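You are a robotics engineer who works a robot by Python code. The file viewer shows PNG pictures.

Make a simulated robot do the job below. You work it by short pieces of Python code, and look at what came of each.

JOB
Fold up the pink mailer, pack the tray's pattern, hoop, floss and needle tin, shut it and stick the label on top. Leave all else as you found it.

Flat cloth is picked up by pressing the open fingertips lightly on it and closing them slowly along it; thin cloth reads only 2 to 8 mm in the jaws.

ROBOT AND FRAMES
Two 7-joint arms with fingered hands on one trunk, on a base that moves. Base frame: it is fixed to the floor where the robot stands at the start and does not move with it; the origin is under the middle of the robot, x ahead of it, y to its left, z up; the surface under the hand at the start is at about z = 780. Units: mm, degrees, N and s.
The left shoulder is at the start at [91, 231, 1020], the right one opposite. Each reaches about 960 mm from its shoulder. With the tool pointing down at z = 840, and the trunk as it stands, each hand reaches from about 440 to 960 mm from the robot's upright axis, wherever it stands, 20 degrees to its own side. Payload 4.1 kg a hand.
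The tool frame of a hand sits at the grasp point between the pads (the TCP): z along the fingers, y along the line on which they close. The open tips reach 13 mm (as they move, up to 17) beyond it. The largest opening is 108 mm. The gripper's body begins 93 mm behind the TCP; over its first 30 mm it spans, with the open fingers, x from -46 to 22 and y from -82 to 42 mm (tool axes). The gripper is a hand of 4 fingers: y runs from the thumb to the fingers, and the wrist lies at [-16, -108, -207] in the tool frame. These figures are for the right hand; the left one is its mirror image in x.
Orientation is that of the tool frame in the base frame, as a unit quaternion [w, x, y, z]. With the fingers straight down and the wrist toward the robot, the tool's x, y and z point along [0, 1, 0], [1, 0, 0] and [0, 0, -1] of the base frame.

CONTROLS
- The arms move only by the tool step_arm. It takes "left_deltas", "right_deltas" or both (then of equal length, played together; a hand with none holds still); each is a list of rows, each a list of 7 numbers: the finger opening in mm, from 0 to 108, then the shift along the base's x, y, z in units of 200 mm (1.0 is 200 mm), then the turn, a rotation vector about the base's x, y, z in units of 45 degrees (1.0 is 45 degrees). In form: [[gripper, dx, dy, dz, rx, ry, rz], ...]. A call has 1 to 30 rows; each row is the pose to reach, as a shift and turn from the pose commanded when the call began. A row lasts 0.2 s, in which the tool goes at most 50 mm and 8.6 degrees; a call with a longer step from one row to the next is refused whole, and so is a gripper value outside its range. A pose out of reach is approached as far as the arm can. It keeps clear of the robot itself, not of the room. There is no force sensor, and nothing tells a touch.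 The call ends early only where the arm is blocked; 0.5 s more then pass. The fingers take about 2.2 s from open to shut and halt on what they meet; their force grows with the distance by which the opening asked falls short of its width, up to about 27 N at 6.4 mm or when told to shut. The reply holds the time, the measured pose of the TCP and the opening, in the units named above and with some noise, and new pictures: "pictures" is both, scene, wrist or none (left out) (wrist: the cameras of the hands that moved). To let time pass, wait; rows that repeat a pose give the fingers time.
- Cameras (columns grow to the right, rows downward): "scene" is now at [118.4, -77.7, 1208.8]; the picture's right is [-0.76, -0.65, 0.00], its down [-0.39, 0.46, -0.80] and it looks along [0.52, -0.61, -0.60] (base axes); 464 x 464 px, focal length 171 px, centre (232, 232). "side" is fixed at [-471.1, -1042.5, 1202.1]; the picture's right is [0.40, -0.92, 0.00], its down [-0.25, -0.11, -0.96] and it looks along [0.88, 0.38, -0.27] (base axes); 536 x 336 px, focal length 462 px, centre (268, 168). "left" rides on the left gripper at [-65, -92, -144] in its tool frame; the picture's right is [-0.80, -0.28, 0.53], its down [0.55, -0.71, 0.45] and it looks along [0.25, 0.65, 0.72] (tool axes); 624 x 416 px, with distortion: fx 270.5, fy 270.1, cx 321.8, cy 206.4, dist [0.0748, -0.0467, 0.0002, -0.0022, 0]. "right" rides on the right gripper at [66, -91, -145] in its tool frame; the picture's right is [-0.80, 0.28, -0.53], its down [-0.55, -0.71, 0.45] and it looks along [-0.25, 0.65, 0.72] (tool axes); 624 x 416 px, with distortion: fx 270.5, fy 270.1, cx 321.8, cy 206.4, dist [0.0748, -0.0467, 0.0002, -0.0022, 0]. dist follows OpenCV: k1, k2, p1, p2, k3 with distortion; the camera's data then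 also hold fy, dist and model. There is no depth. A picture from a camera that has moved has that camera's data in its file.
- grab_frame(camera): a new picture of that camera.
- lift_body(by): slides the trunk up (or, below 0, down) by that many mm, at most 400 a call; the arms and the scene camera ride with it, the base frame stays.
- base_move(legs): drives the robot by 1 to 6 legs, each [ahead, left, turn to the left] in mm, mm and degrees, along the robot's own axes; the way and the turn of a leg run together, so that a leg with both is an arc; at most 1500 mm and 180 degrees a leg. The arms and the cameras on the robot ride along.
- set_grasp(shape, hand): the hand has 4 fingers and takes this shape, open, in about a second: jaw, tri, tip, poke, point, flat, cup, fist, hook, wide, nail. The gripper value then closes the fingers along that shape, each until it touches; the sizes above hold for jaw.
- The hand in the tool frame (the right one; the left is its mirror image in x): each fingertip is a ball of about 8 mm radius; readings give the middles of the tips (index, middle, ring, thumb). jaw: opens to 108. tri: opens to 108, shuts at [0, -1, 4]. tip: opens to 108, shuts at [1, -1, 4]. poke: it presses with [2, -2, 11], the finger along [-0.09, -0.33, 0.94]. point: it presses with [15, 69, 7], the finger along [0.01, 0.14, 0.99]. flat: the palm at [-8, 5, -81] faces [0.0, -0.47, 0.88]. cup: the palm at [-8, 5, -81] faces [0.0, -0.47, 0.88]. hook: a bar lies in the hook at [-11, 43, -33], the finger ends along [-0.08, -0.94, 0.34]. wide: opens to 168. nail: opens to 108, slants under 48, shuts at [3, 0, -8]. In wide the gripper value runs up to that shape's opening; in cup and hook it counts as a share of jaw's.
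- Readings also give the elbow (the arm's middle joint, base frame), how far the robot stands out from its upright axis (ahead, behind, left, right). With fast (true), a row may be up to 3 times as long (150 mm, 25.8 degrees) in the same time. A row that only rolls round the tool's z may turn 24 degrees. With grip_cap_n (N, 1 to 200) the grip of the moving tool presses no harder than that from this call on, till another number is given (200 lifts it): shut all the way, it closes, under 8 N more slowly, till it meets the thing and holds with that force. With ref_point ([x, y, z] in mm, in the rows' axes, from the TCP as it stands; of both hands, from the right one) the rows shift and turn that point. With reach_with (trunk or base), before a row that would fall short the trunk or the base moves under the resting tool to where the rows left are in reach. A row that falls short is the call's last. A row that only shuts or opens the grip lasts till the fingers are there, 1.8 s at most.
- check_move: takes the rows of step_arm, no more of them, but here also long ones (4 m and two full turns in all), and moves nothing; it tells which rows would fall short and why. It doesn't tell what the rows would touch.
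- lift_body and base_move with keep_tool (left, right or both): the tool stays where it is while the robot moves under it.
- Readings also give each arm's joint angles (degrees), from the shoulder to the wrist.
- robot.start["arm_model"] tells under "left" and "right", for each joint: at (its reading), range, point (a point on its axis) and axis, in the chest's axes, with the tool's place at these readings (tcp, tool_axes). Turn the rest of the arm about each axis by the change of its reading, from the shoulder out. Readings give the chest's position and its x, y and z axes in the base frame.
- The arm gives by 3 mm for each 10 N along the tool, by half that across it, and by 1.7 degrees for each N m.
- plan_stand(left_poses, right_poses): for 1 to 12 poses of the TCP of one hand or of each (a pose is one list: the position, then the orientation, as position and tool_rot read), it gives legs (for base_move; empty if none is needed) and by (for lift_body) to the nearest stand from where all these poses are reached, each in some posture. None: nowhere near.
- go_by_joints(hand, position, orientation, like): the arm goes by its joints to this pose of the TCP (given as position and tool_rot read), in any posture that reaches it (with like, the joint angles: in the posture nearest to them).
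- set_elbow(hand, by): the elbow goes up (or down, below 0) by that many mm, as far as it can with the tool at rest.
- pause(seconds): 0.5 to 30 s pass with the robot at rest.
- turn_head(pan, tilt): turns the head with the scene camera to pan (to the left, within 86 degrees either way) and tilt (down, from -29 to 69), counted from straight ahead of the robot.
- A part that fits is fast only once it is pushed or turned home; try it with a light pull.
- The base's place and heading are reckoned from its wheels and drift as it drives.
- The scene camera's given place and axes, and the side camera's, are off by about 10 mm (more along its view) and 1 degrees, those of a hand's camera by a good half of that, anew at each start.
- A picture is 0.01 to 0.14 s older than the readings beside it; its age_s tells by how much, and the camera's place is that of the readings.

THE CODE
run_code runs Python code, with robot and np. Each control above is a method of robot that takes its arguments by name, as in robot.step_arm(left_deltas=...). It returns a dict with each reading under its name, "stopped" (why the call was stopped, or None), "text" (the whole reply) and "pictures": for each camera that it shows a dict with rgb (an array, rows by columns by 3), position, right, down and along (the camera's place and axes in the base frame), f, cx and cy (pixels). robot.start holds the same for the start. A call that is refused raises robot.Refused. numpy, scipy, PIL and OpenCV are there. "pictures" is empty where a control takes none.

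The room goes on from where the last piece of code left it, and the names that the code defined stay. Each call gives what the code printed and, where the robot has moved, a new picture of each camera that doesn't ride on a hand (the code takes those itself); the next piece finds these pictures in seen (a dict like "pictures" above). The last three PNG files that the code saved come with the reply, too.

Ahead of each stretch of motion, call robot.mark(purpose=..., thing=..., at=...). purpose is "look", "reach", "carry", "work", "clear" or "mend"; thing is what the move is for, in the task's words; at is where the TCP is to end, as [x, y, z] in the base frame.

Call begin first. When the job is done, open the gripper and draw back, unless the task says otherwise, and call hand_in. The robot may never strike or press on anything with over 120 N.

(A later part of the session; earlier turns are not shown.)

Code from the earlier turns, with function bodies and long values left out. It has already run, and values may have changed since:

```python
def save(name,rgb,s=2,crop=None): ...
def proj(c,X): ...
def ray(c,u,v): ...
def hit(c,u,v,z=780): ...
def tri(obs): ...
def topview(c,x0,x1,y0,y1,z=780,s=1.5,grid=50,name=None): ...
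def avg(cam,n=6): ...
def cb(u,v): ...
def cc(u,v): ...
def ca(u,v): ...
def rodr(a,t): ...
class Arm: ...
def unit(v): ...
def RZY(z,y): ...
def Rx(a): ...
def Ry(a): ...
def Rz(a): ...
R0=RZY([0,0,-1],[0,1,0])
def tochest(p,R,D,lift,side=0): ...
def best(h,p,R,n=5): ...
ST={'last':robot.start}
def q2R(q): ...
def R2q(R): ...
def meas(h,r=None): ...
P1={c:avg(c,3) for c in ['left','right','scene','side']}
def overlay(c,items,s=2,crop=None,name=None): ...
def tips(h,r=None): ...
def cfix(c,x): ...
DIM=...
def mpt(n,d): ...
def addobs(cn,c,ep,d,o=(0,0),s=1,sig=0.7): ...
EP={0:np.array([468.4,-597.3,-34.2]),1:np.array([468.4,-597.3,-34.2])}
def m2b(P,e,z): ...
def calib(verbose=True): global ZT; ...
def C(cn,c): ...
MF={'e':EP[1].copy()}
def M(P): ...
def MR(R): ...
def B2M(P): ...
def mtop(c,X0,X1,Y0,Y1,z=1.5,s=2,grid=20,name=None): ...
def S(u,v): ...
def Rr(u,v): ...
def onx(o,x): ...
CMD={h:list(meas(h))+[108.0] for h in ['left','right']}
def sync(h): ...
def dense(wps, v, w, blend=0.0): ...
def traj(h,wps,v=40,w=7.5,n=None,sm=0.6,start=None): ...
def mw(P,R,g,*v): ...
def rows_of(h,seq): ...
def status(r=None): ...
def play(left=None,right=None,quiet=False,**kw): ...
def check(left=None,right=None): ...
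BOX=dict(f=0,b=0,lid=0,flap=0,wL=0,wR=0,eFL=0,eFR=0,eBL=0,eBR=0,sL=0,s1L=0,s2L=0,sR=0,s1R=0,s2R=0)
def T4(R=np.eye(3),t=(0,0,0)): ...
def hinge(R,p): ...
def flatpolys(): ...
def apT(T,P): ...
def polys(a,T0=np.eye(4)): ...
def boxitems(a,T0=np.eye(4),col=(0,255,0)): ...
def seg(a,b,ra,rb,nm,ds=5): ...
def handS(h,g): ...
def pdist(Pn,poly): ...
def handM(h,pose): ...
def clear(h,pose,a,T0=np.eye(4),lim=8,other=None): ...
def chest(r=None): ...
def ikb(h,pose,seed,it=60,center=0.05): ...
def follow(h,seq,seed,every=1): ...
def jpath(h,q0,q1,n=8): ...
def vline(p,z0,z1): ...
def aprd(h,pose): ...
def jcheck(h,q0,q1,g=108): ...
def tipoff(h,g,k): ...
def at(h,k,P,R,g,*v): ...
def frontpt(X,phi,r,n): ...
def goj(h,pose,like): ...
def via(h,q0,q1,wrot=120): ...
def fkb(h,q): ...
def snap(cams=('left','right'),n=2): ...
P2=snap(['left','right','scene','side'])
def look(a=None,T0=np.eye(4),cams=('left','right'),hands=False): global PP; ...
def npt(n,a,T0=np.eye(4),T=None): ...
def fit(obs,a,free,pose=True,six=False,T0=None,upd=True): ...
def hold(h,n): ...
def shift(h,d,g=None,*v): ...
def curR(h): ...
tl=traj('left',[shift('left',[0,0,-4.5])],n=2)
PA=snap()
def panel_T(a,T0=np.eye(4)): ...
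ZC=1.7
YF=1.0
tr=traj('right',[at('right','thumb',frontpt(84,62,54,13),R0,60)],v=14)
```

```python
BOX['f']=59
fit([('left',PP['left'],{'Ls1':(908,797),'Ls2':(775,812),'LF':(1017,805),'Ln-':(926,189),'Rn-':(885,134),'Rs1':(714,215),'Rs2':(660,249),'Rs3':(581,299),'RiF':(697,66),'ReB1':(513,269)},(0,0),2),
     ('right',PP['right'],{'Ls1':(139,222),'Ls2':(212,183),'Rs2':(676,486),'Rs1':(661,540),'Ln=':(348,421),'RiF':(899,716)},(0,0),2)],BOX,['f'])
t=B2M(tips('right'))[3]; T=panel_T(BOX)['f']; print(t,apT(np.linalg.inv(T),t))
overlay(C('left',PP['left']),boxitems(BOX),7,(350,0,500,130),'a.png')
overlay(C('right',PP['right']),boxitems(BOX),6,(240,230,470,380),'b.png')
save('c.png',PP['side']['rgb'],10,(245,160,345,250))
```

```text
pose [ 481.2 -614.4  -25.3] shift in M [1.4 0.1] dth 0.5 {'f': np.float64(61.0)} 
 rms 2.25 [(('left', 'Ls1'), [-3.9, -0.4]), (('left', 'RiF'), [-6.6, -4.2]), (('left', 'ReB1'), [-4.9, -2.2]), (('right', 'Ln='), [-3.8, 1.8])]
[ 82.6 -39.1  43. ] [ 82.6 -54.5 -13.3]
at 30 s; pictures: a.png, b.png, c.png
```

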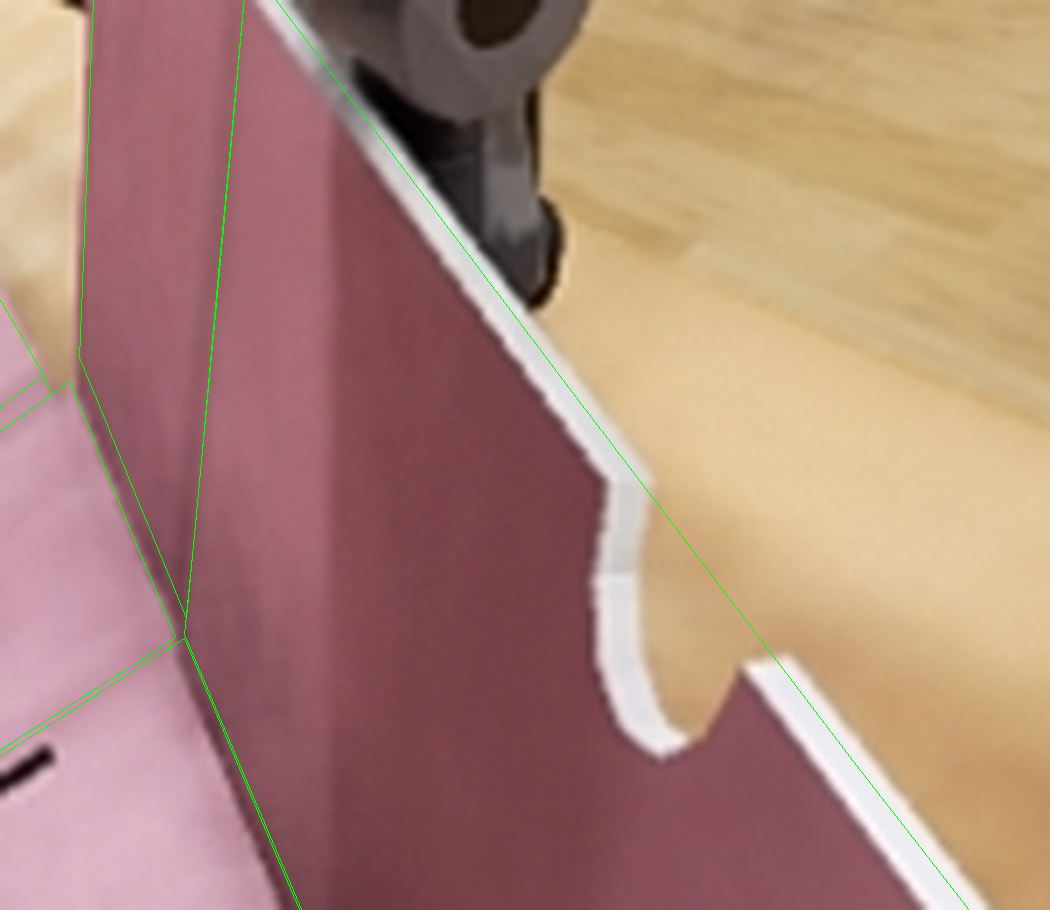

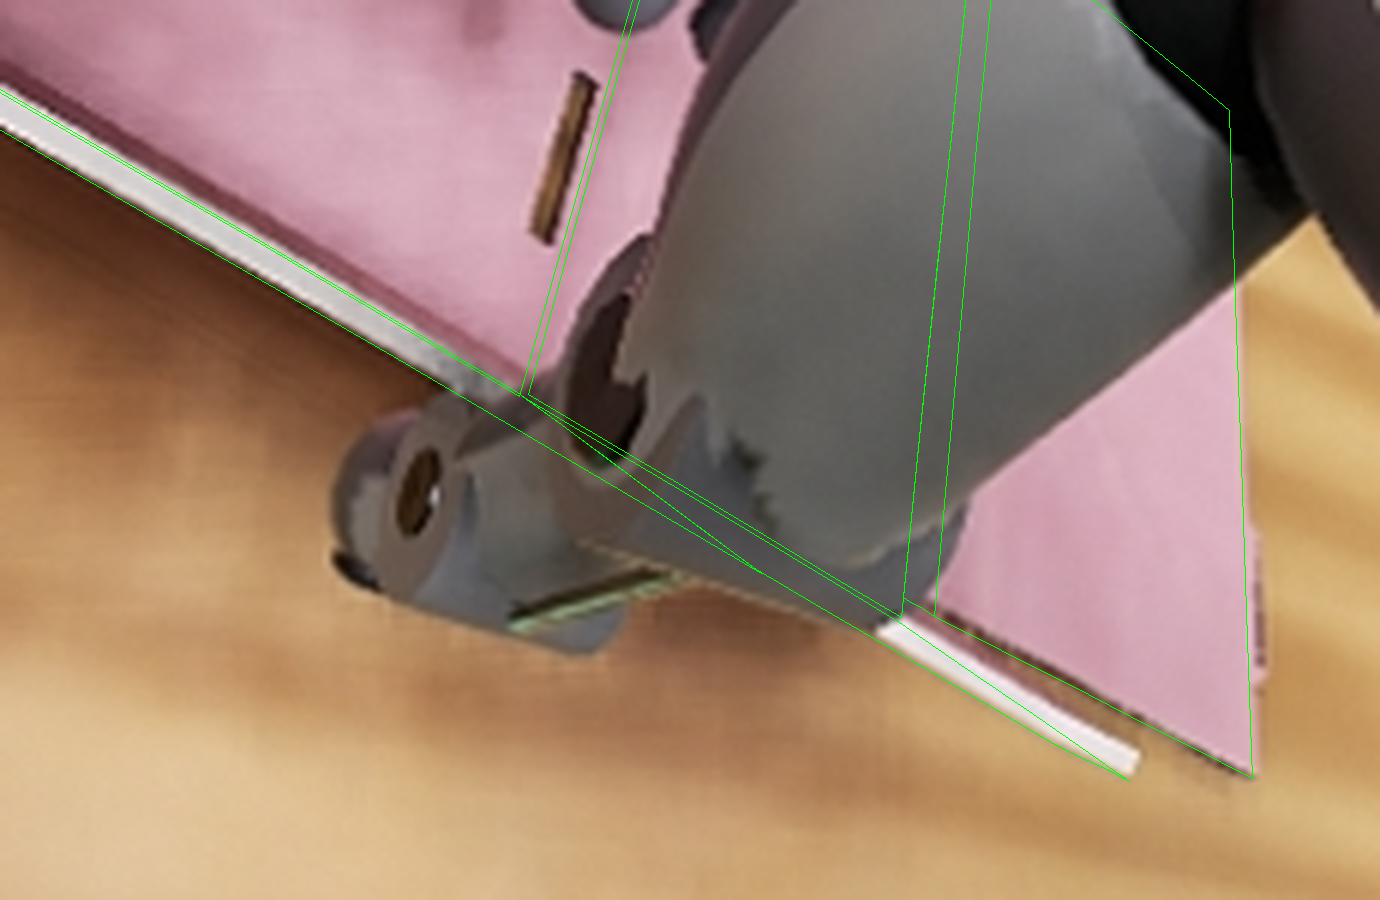

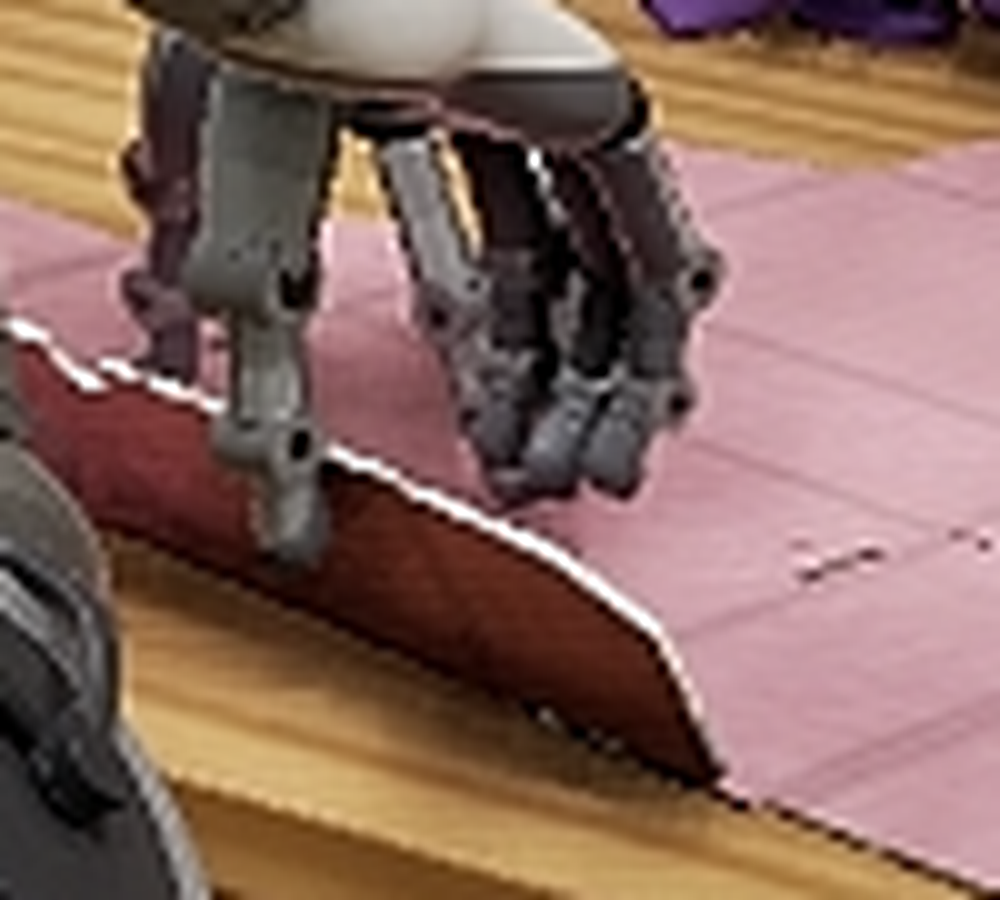

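```python
tr=traj('right',[shift('right',[0,-20,-4])],v=14)
play(right=tr)
look(dict(BOX,f=50),hands=True)
```

```text
left M [-31.1  76.5  12.8] err [1.4 1.4 6.7] rot 1.0 gap 103.6 q [53, 34, -65, 94, 66, -48, -9] elb [-428. -124.  260.]
right M [ 78.3 -21.1  43.7] err [-0.9 -1.4  0.6] rot 0.2 gap 60.4 q [22, 27, -45, 121, 7, -90, 52] elb [ 311. -355.  121.]
at 31 s; pictures: scene, side, a.png, b.png
```

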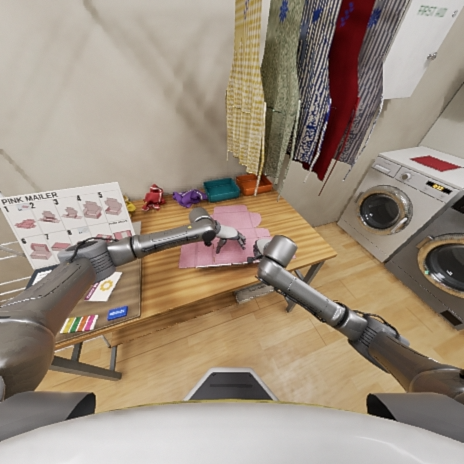

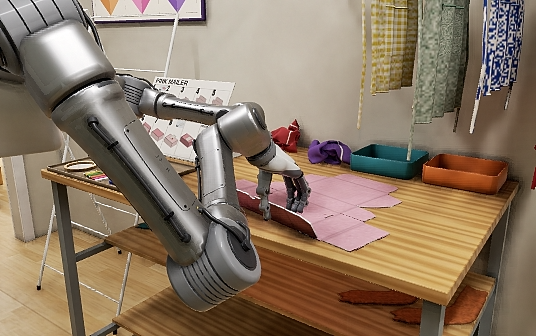

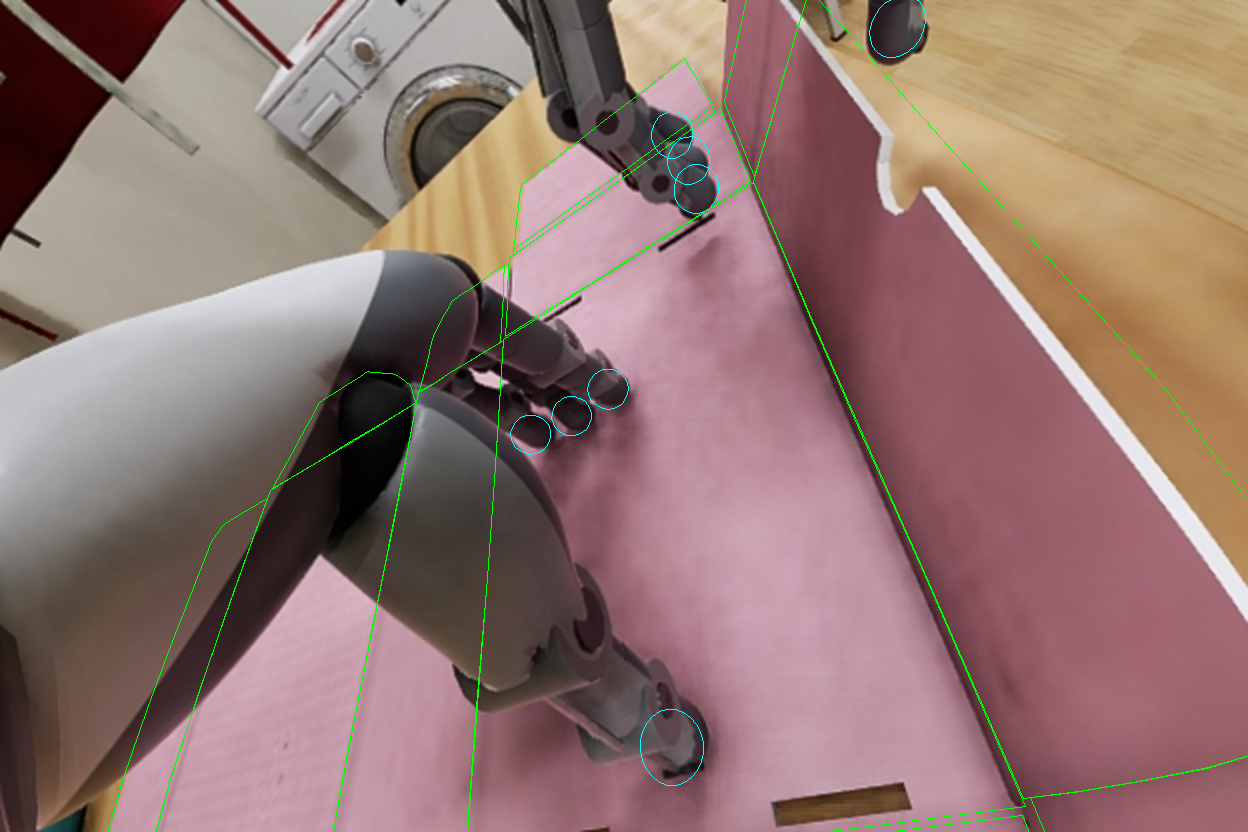

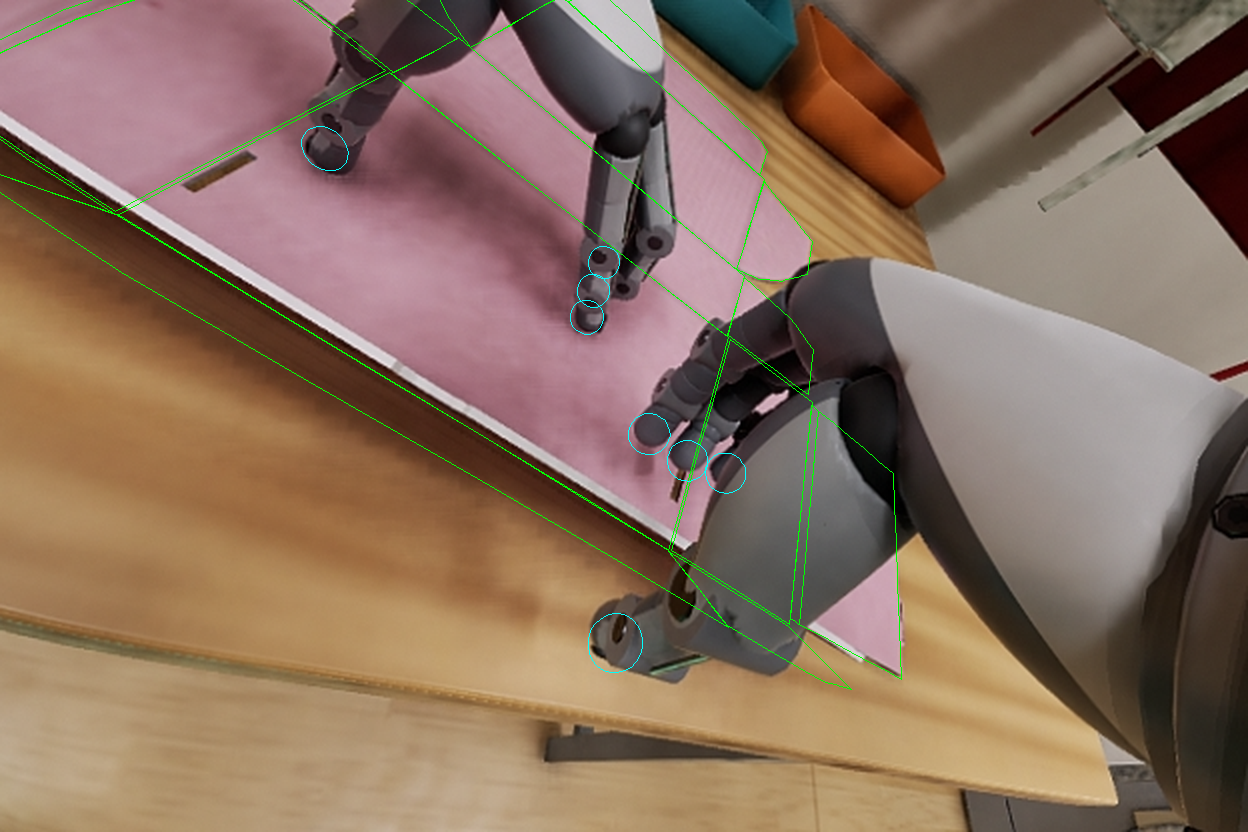

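```python
def frontpt(X,phi,r,n):
    a=np.radians(phi); return [X,YF-r*np.cos(a)-n*np.sin(a),ZC+r*np.sin(a)-n*np.cos(a)]
RL=Rz(-80)@Rx(0.8)@R0
tl=traj('left',[shift('left',[0,4,11]),mw([-33,99,17],RL,108),mw([-33,104,6.5],RL,108,8)],v=12,n=6)
tr=hold('right',3)+traj('right',[at('right','thumb',frontpt(X,phi,r_,n_),Rx(pit)@R0,60) for X,phi,r_,n_,pit in [(82,60,57,13,0),(80,78,59,9,0),(80,96,60,8,0),(80,114,60,7.5,0),(80,130,59,7.5,0),(80,143,58,7.5,0),(80,153,57,7.5,0)]],v=14,w=5)
print(clear('left',tl[-1],dict(BOX,f=153),lim=15),clear('right',tr[-1],dict(BOX,f=153),lim=15,other=tl[-1])); check(left=tl,right=tr)
robot.mark(purpose='work',thing='front wall of the pink mailer',at=list(map(float,tr[-1][0])))
play(left=tl,right=tr); print(B2M(tips('right'))[3])
look(dict(BOX,f=152),hands=True)
```

```text
{'floor/index': -6.5, 'floor/middle': -6.2, 'floor/ring': -2.2, 'floor/thumb': -6.5, 'b/ring': 2.1, 'sL/thumb': 11.2, 'table/index': -4.9, 'table/middle': -4.6, 'table/ring': -0.6, 'table/thumb': -4.9} {'f/thumb': -2.2, 'OTHER/index': 14.3}
left 6 every row is in reach
left fingertips at the last pose, as now bent (base frame): [[565.0, -686.0, 784.0], [583.0, -691.0, 784.0], [600.0, -696.0, 788.0], [612.0, -572.0, 784.0]]
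right 13 every row is in reach
right fingertips at the last pose, as now bent (base frame): [[563.0, -729.0, 815.0], [555.0, -745.0, 815.0], [550.0, -762.0, 819.0], [489.0, -708.0, 816.0]]
left M [-32.7 104.4  14.4] err [0.3 0.4 7.9] rot 1.1 gap 108.0 q [55, 32, -65, 86, 74, -48, -18] elb [-412. -117.  269.]
right M [76.9 84.  44.6] err [ 0.3 -2.3  5.6] rot 0.4 gap 63.5 q [34, 24, -42, 102, 14, -83, 48] elb [ 285. -284.  151.]
[81.2 42.2 41.9]
at 34 s; pictures: scene, side, a.png, b.png
```

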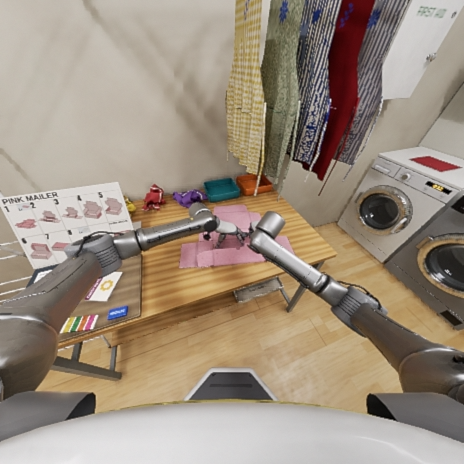

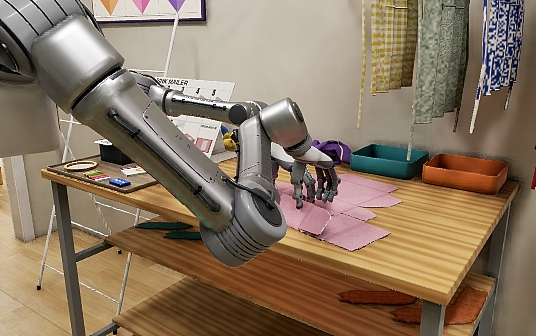

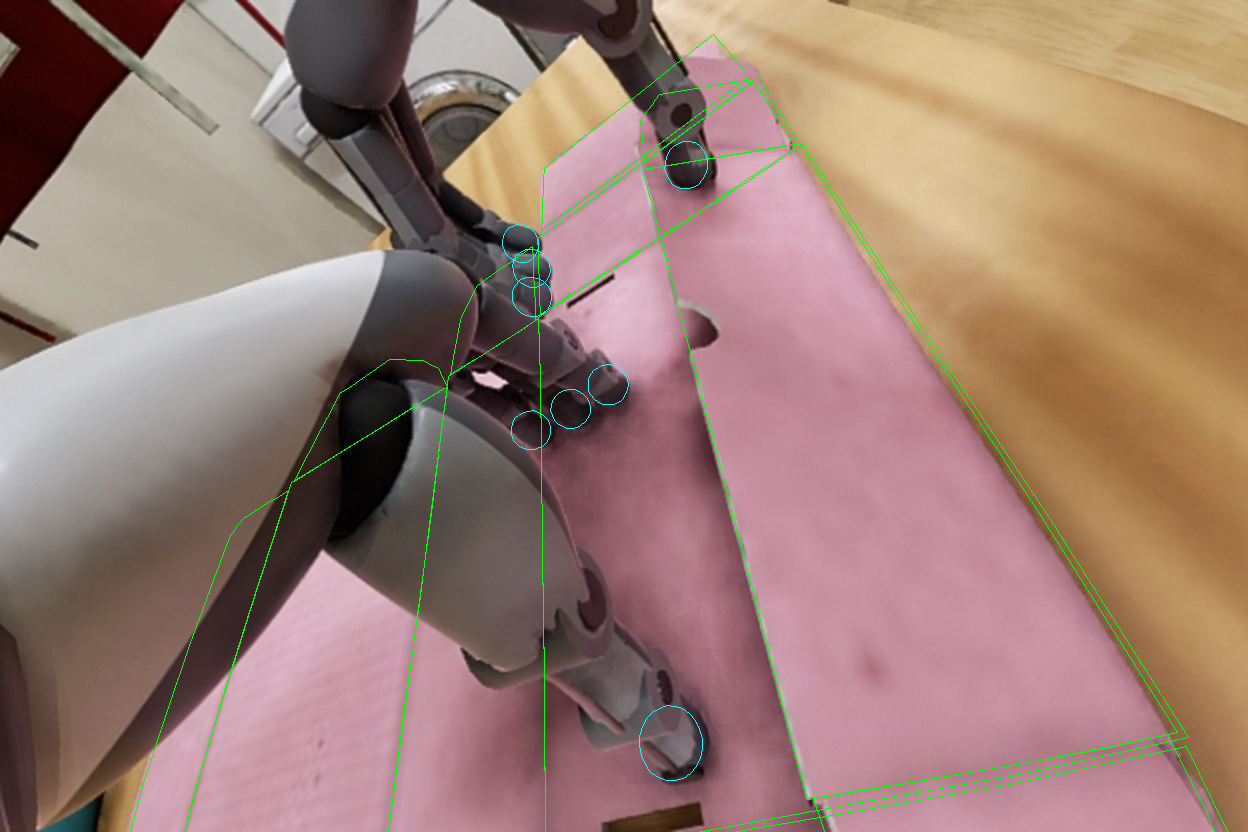

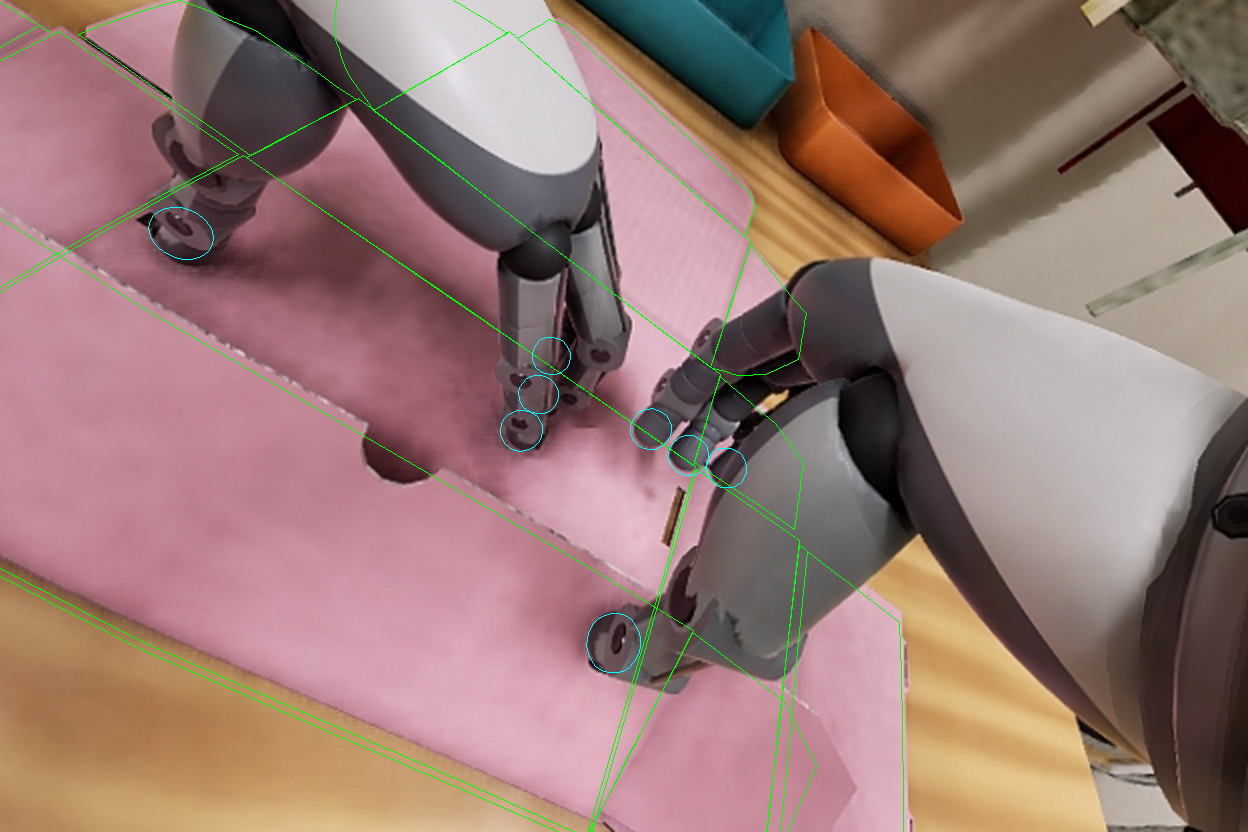

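```python
PB=PP
save('c.png',PB['side']['rgb'],10,(265,160,375,260))
a=dict(BOX,f=148)
fit([('left',PP['left'],{'Ls2':(700,812),'Ls3':(602,828),'LeF4-':(810,800),'Ln-':(694,349),'Rn-':(680,303),'Rs3':(613,276),'Rs4':(568,304)},(0,0),2),
     ('right',PP['right'],{'Rs3':(667,544),'Rs4':(680,488),'Ln-':(368,425),'Rn-':(443,470),'LeB1':(86,32),'RiB':(901,610)},(0,0),2)],a,['f'],upd=False)
tr=traj('right',[at('right','thumb',frontpt(X,phi,r_,n_),Rx(pit)@R0,60) for X,phi,r_,n_,pit in [(80,135,58,9,0),(80,115,57,10,0),(80,92,55,11,0),(80,68,52,15,0)]],v=18,w=5)
play(right=tr); print(B2M(tips('right'))[3])
look(dict(BOX,f=80),hands=True)
```

```text
pose [ 485.9 -616.   -25.3] shift in M [-0.6  4.9] dth -0.0 {'f': np.float64(139.0)} 
 rms 19.63 [(('left', 'Ls2'), [88.0, -16.8]), (('left', 'Ls3'), [42.9, -6.7]), (('left', 'Rn-'), [-2.1, -3.0]), (('left', 'Rs4'), [-2.6, 1.1]), (('right', 'Ln-'), [-5.7, 0.1]), (('right', 'Rn-'), [-4.0, 0.3]), (('right', 'LeB1'), [1.3, -2.6])]
left M [-32.7 104.5  13.1] err [0.3 0.5 6.6] rot 1.1 gap 105.1 q [55, 32, -65, 86, 74, -48, -17] elb [-412. -117.  269.]
right M [76.   2.8 49.4] err [-0.6 -2.7  0.4] rot 0.2 gap 59.6 q [26, 26, -44, 118, 9, -89, 52] elb [ 304. -335.  128.]
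[ 79.1 -35.   46.6]
at 36 s; pictures: scene, side, c.png, a.png, b.png
```

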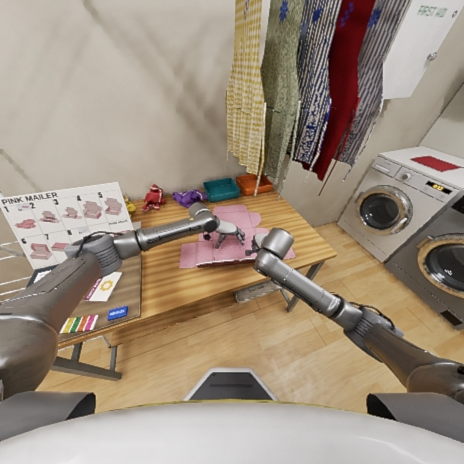

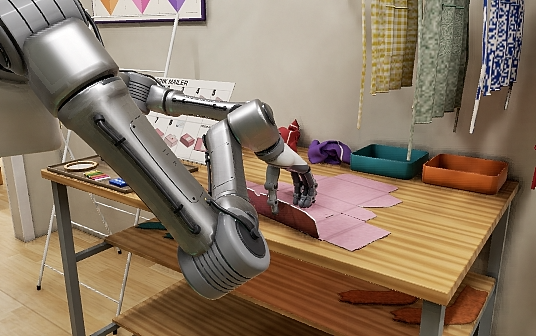

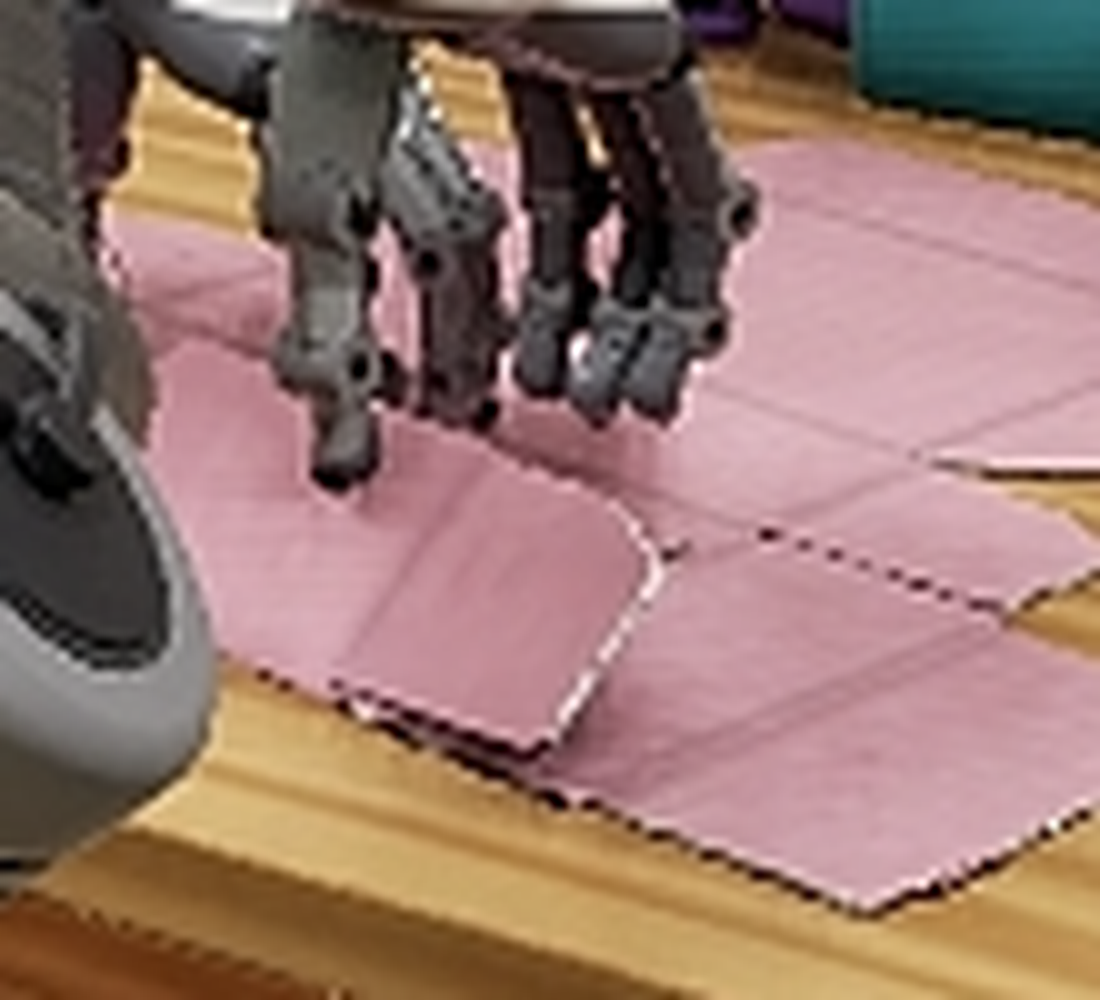

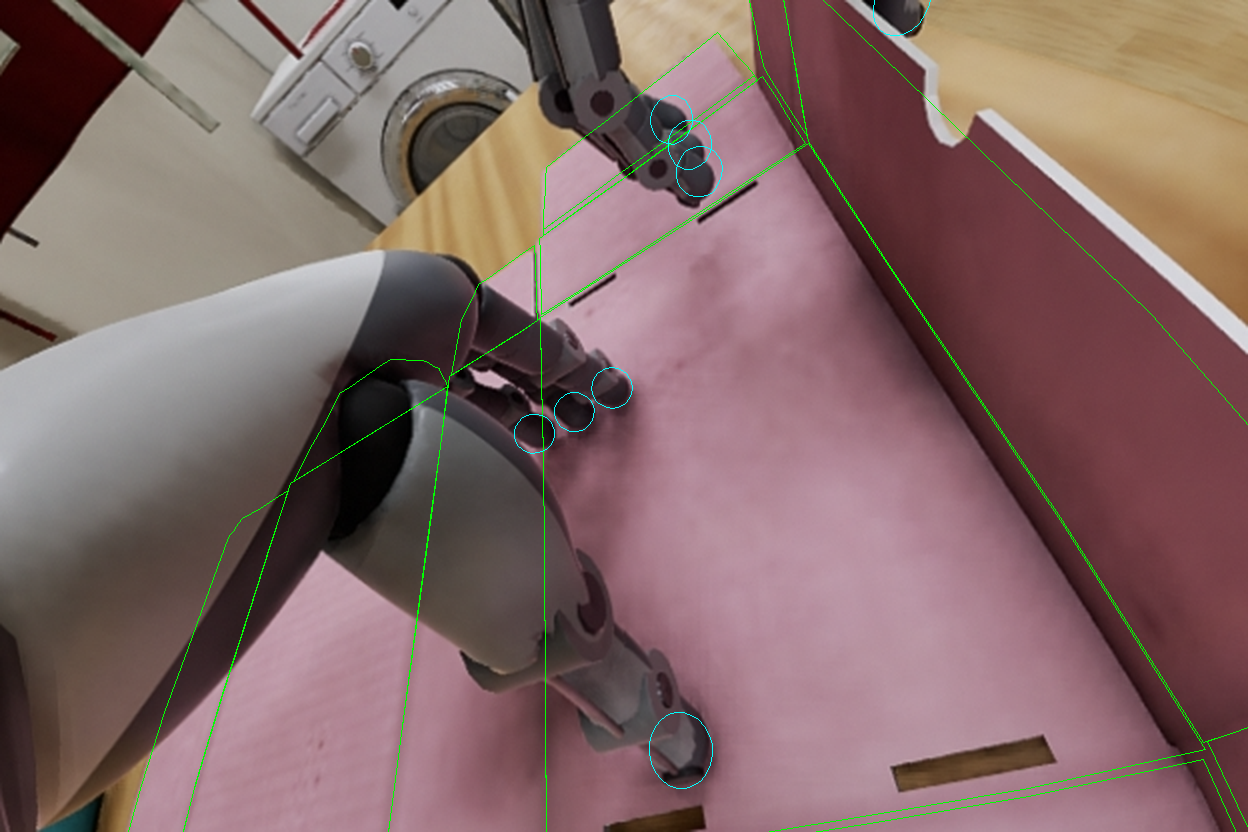

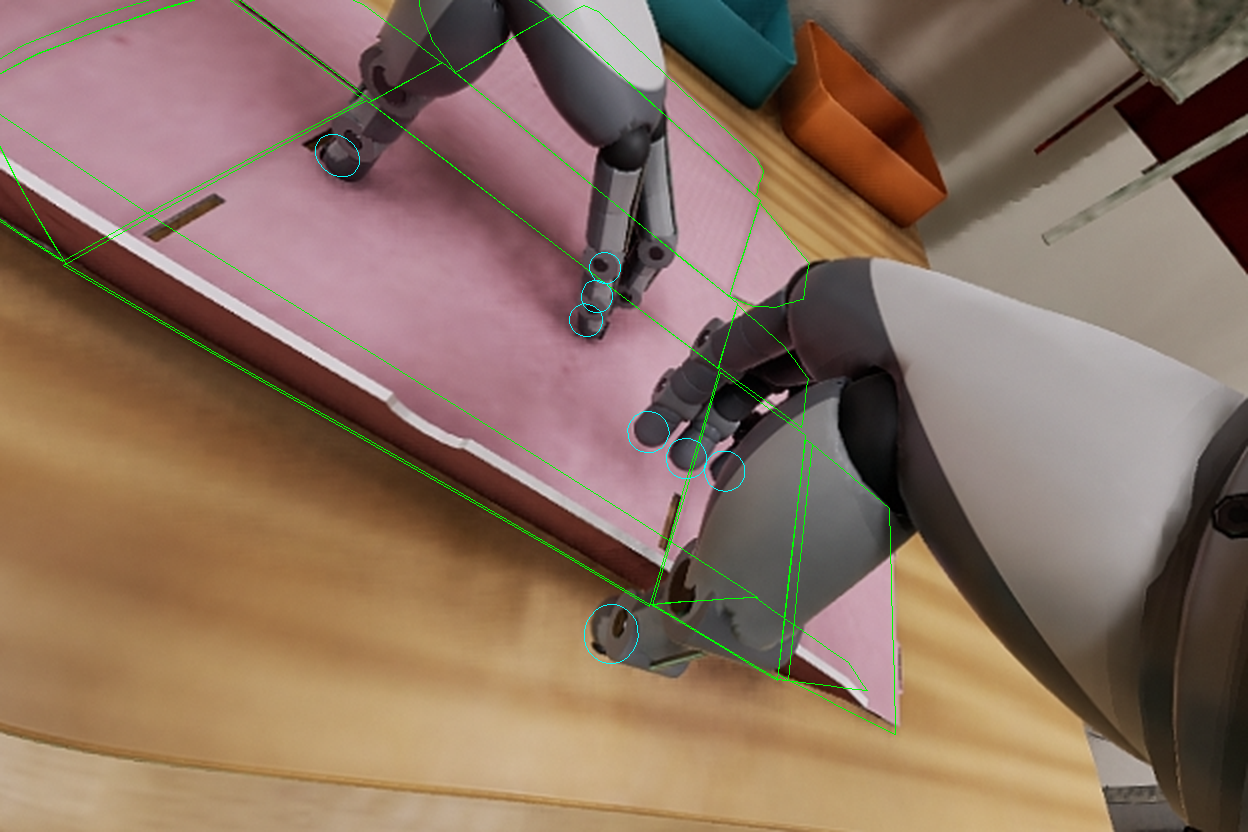

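```python
PC=PP
obsC=[('left',PC['left'],{'Ls1':(1049,749),'Ls2':(896,779),'Ls3':(703,817),'Ln-':(990,110),'Ln':(977,114),'Rn-':(936,63),'Rs1':(756,183),'Rs2':(698,221),'Rs3':(615,276),'Rs4':(570,303),'ReB1':(535,250)},(0,0),2),
     ('right',PC['right'],{'Ls1':(150,238),'Ls2':(221,198),'Rs2':(677,495),'Rs1':(663,547),'Ln-':(387,402),'Rn-':(462,448),'RiF':(897,724),'ReF2=':(866,706)},(0,0),2)]
obsB=[('left',PB['left'],{'Ls3':(700,812),'LeF4-':(810,800),'Ln-':(694,349),'Rn-':(680,303),'Rs3':(613,276),'Rs4':(568,304)},(0,0),2),
     ('right',PB['right'],{'Rs3':(667,544),'Rs4':(680,488),'Ln-':(368,425),'Rn-':(443,470),'LeB1':(86,32),'RiB':(901,610)},(0,0),2)]
for YF,ZC in [(1,1.7),(2.5,0.9),(2.5,1.7),(3.5,0.9),(3.5,1.7)]:
    print(YF,ZC); fit(obsC,dict(BOX,f=73),['f'],upd=False); fit(obsB,dict(BOX,f=145),['f'],upd=False)
YF,ZC=2.5,1.3
mtop(C('left',P2['left']),-150,130,-80,240,s=4,z=2,name='a.png') if False else None
e_=MF['e'].copy(); MF['e']=EP[1].copy(); mtop(C('left',P2['left']),-150,200,-80,170,s=4,z=2,name='a.png',grid=10); mtop(C('left',P1['left']),-20,280,120,440,s=4,z=2,name='b.png',grid=10); MF['e']=e_
```

```text
1 1.7
pose [ 483.1 -616.9  -24.9] shift in M [1.5 2.7] dth 0.4 {'f': np.float64(71.9)} 
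 rms 1.32 [(('left', 'Ln'), [1.6, -2.9]), (('left', 'ReB1'), [-3.3, -1.0]), (('right', 'Ln-'), [-2.7, -2.1])]
pose [ 484.4 -616.3  -25. ] shift in M [0.3 3.7] dth 0.3 {'f': np.float64(141.8)} 
 rms 1.8 [(('left', 'Ls3'), [-3.1, -0.1]), (('left', 'Ln-'), [-1.7, 3.1]), (('right', 'Ln-'), [-4.3, 1.4]), (('right', 'Rn-'), [-3.2, 1.0])]
2.5 0.9
pose [ 483.1 -616.9  -24.9] shift in M [1.4 2.8] dth 0.4 {'f': np.float64(70.3)} 
 rms 1.45 [(('left', 'Ln-'), [-0.2, -2.9]), (('left', 'Ln'), [1.7, -3.5]), (('left', 'ReB1'), [-3.3, -1.0]), (('right', 'Ln-'), [-2.7, -2.3]), (('right', 'ReF2='), [0.4, -3.1])]
pose [ 483.2 -616.   -24.7] shift in M [0.6 2.5] dth 0.6 {'f': np.float64(139.4)} 
 rms 1.82 [(('left', 'Ln-'), [-3.2, 1.3]), (('left', 'Rn-'), [-3.3, -1.9]), (('right', 'Ln-'), [-3.7, 0.0]), (('right', 'LeB1'), [-4.1, -1.1])]
2.5 1.7
pose [ 483.1 -616.9  -24.9] shift in M [1.4 2.8] dth 0.4 {'f': np.float64(70.8)} 
 rms 1.8 [(('left', 'Ln-'), [-0.1, -4.8]), (('left', 'Ln'), [1.8, -5.4]), (('left', 'Rn-'), [-0.3, -3.4]), (('left', 'ReB1'), [-3.3, -1.0]), (('right', 'Ln-'), [-2.6, -2.9]), (('right', 'ReF2='), [1.2, -2.7])]
pose [ 483.  -615.9  -24.7] shift in M [0.6 2.2] dth 0.6 {'f': np.float64(140.2)} 
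 rms 1.94 [(('left', 'Ln-'), [-3.6, 0.6]), (('left', 'Rn-'), [-3.7, -2.6]), (('right', 'Ln-'), [-3.6, -0.4]), (('right', 'LeB1'), [-4.5, -1.0])]
3.5 0.9
pose [ 483.1 -616.9  -24.9] shift in M [1.4 2.8] dth 0.4 {'f': np.float64(69.6)} 
 rms 1.77 [(('left', 'Ln-'), [-0.1, -4.5]), (('left', 'Ln'), [1.9, -5.2]), (('left', 'Rn-'), [-0.3, -3.2]), (('left', 'ReB1'), [-3.3, -1.0]), (('right', 'Ln-'), [-2.6, -2.7]), (('right', 'ReF2='), [1.2, -3.3])]
pose [ 482.3 -615.8  -24.5] shift in M [0.8 1.5] dth 0.8 {'f': np.float64(138.6)} 
 rms 2.35 [(('left', 'Ln-'), [-4.6, 0.1]), (('left', 'Rn-'), [-4.7, -3.2]), (('right', 'Ln-'), [-3.2, -1.3]), (('right', 'LeB1'), [-6.2, -0.6])]
3.5 1.7
pose [ 483.1 -616.9  -24.9] shift in M [1.4 2.8] dth 0.4 {'f': np.float64(70.2)} 
 rms 2.2 [(('left', 'Ln-'), [0.0, -6.4]), (('left', 'Ln'), [2.0, -7.0]), (('left', 'Rn-'), [-0.3, -5.0]), (('left', 'ReB1'), [-3.3, -1.0]), (('right', 'Ln-'), [-2.4, -3.3]), (('right', 'ReF2='), [2.0, -2.9])]
pose [ 481.9 -615.7  -24.4] shift in M [0.9 1.1] dth 0.9 {'f': np.float64(139.9)} 
 rms 2.6 [(('left', 'Ls3'), [3.4, -0.4]), (('left', 'Ln-'), [-5.0, 0.1]), (('left', 'Rn-'), [-5.2, -3.2]), (('right', 'Ln-'), [-2.9, -1.7]), (('right', 'LeB1'), [-7.3, -0.4])]
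at 36 s; pictures: a.png, b.png
```

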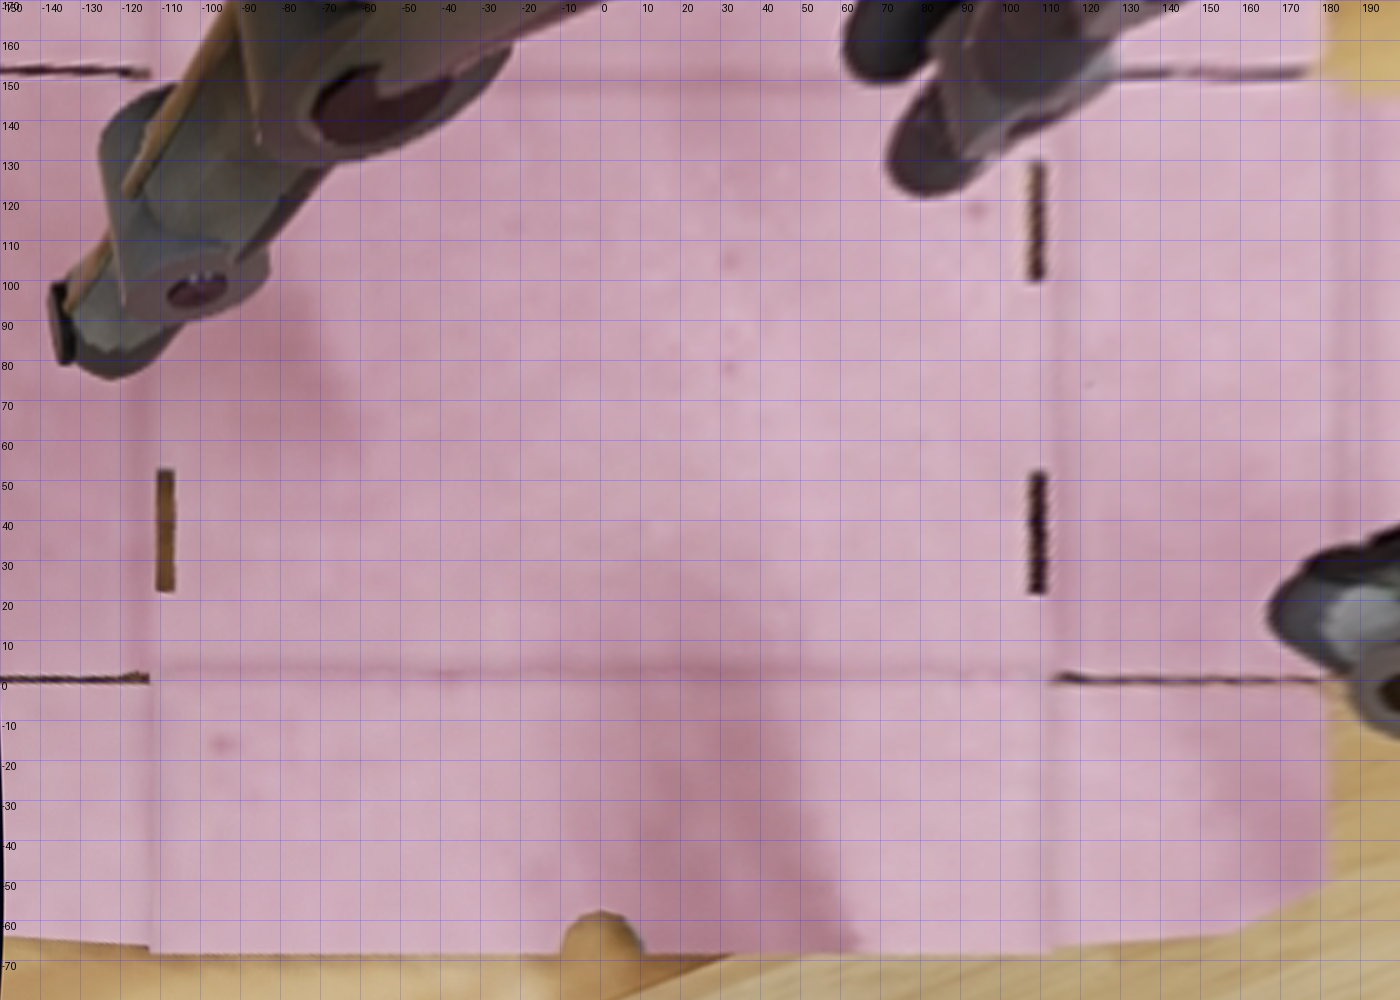

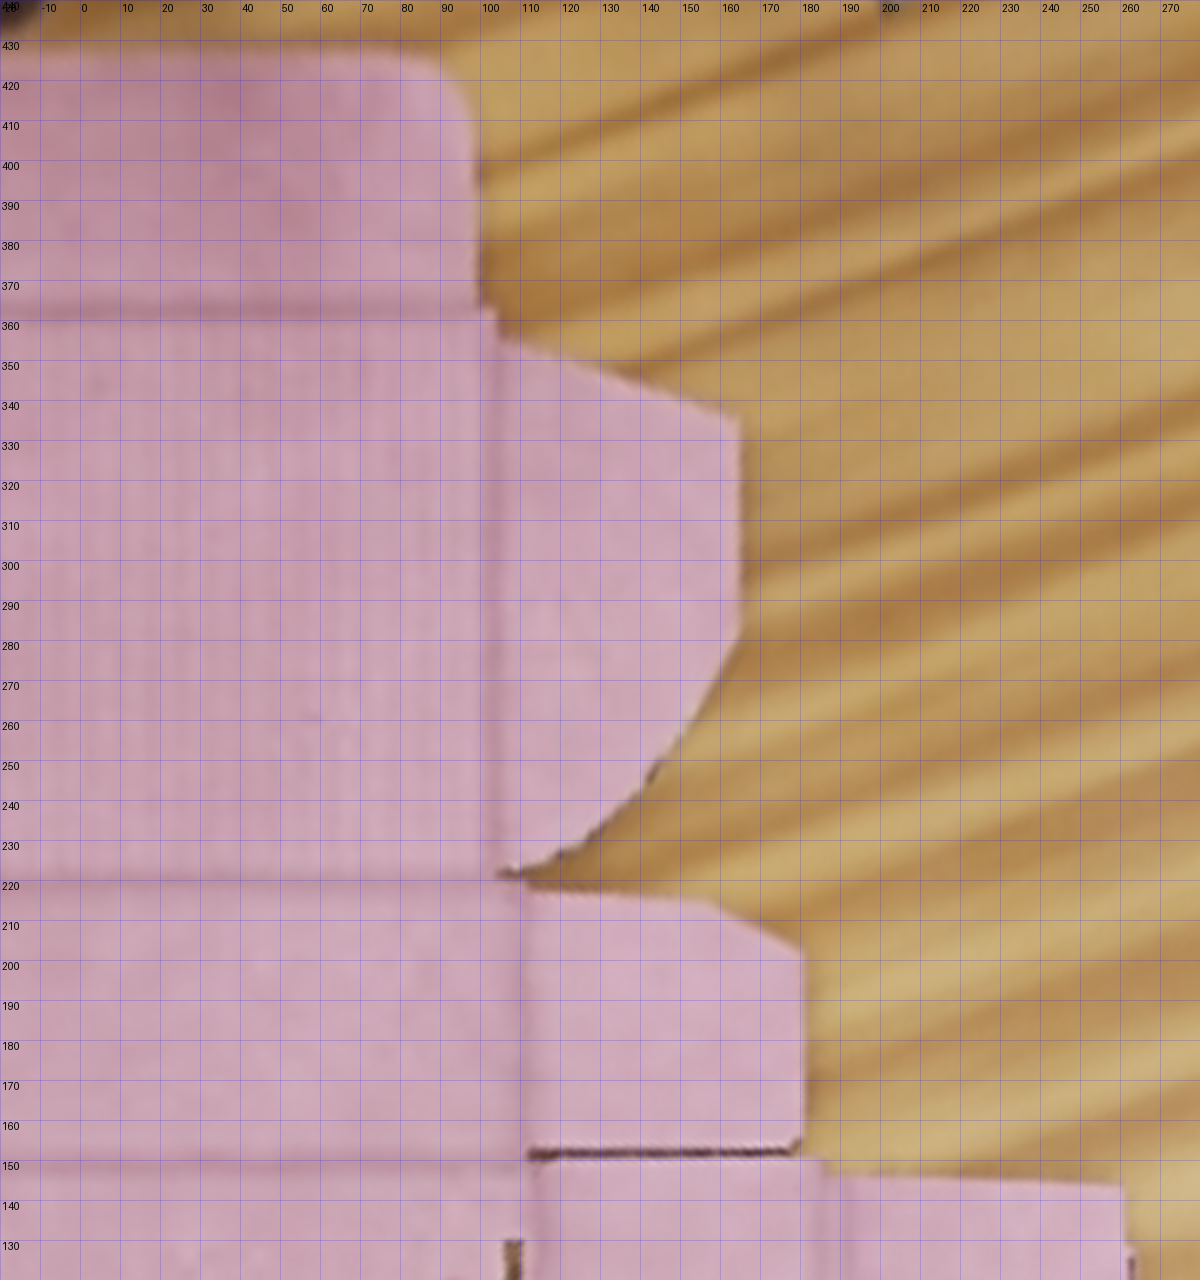

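```python
YF,ZC=2.5,0.9; DIM['F']=65; DIM['H']=67.8
fit(obsC,BOX,['f'])
tr=traj('right',[at('right','thumb',frontpt(X,phi,r_,n_),Rx(pit)@R0,60,v) for X,phi,r_,n_,pit,v in [(78,85,60,9,0,20),(78,105,62,8,0,20),(78,125,63,7,0,20),(78,142,64,5,0,16),(78,156,64,2,0,12),(78,167,64,-0.5,0,8)]],v=14,w=5)
print(clear('right',tr[-1],dict(BOX,f=167),lim=15,other=tuple(CMD['left'])))
robot.mark(purpose='work',thing='front wall of the pink mailer',at=list(map(float,tr[-1][0])))
play(right=tr+[tr[-1]]*2); print(B2M(tips('right'))[3], apT(np.linalg.inv(panel_T(dict(BOX,f=165))['f']),B2M(tips('right'))[3]))
PD=look(dict(BOX,f=165),cams=('left','right','side'))
```

```text
pose [ 483.1 -616.9  -24.9] shift in M [1.4 2.8] dth 0.4 {'f': np.float64(70.3)} 
 rms 1.36 [(('left', 'Ln'), [1.7, -3.0]), (('left', 'ReB1'), [-3.3, -1.0]), (('right', 'Ln-'), [-2.8, -2.1]), (('right', 'ReF2='), [0.4, -3.0])]
{'floor/index': 3.8, 'floor/middle': 3.9, 'floor/ring': 7.9, 'floor/thumb': 5.2, 'f/thumb': -8.2, 'b/index': 8.1, 'b/middle': 7.7, 'b/ring': 11.1, 'eBR/ring': 14.0, 'sR/ring': 11.4, 'table/index': 5.4, 'table/middle': 5.5, 'table/ring': 9.5, 'table/thumb': 6.8, 'OTHER/index': 10.6}
left M [-33.6 101.4  14.6] err [ 0.  -0.1  8.1] rot 1.1 gap 100.3 q [56, 32, -65, 85, 74, -48, -18] elb [-413. -115.  266.]
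right M [73.2 98.7 40.1] err [-1.4 -4.1 20.6] rot 2.8 gap 67.9 q [37, 22, -43, 96, 18, -81, 46] elb [ 272. -270.  162.]
[77.4 50.6 39.9] [ 77.4 -54.1 -24.3]
at 39 s; pictures: scene, side, a.png, b.png, c.png
```

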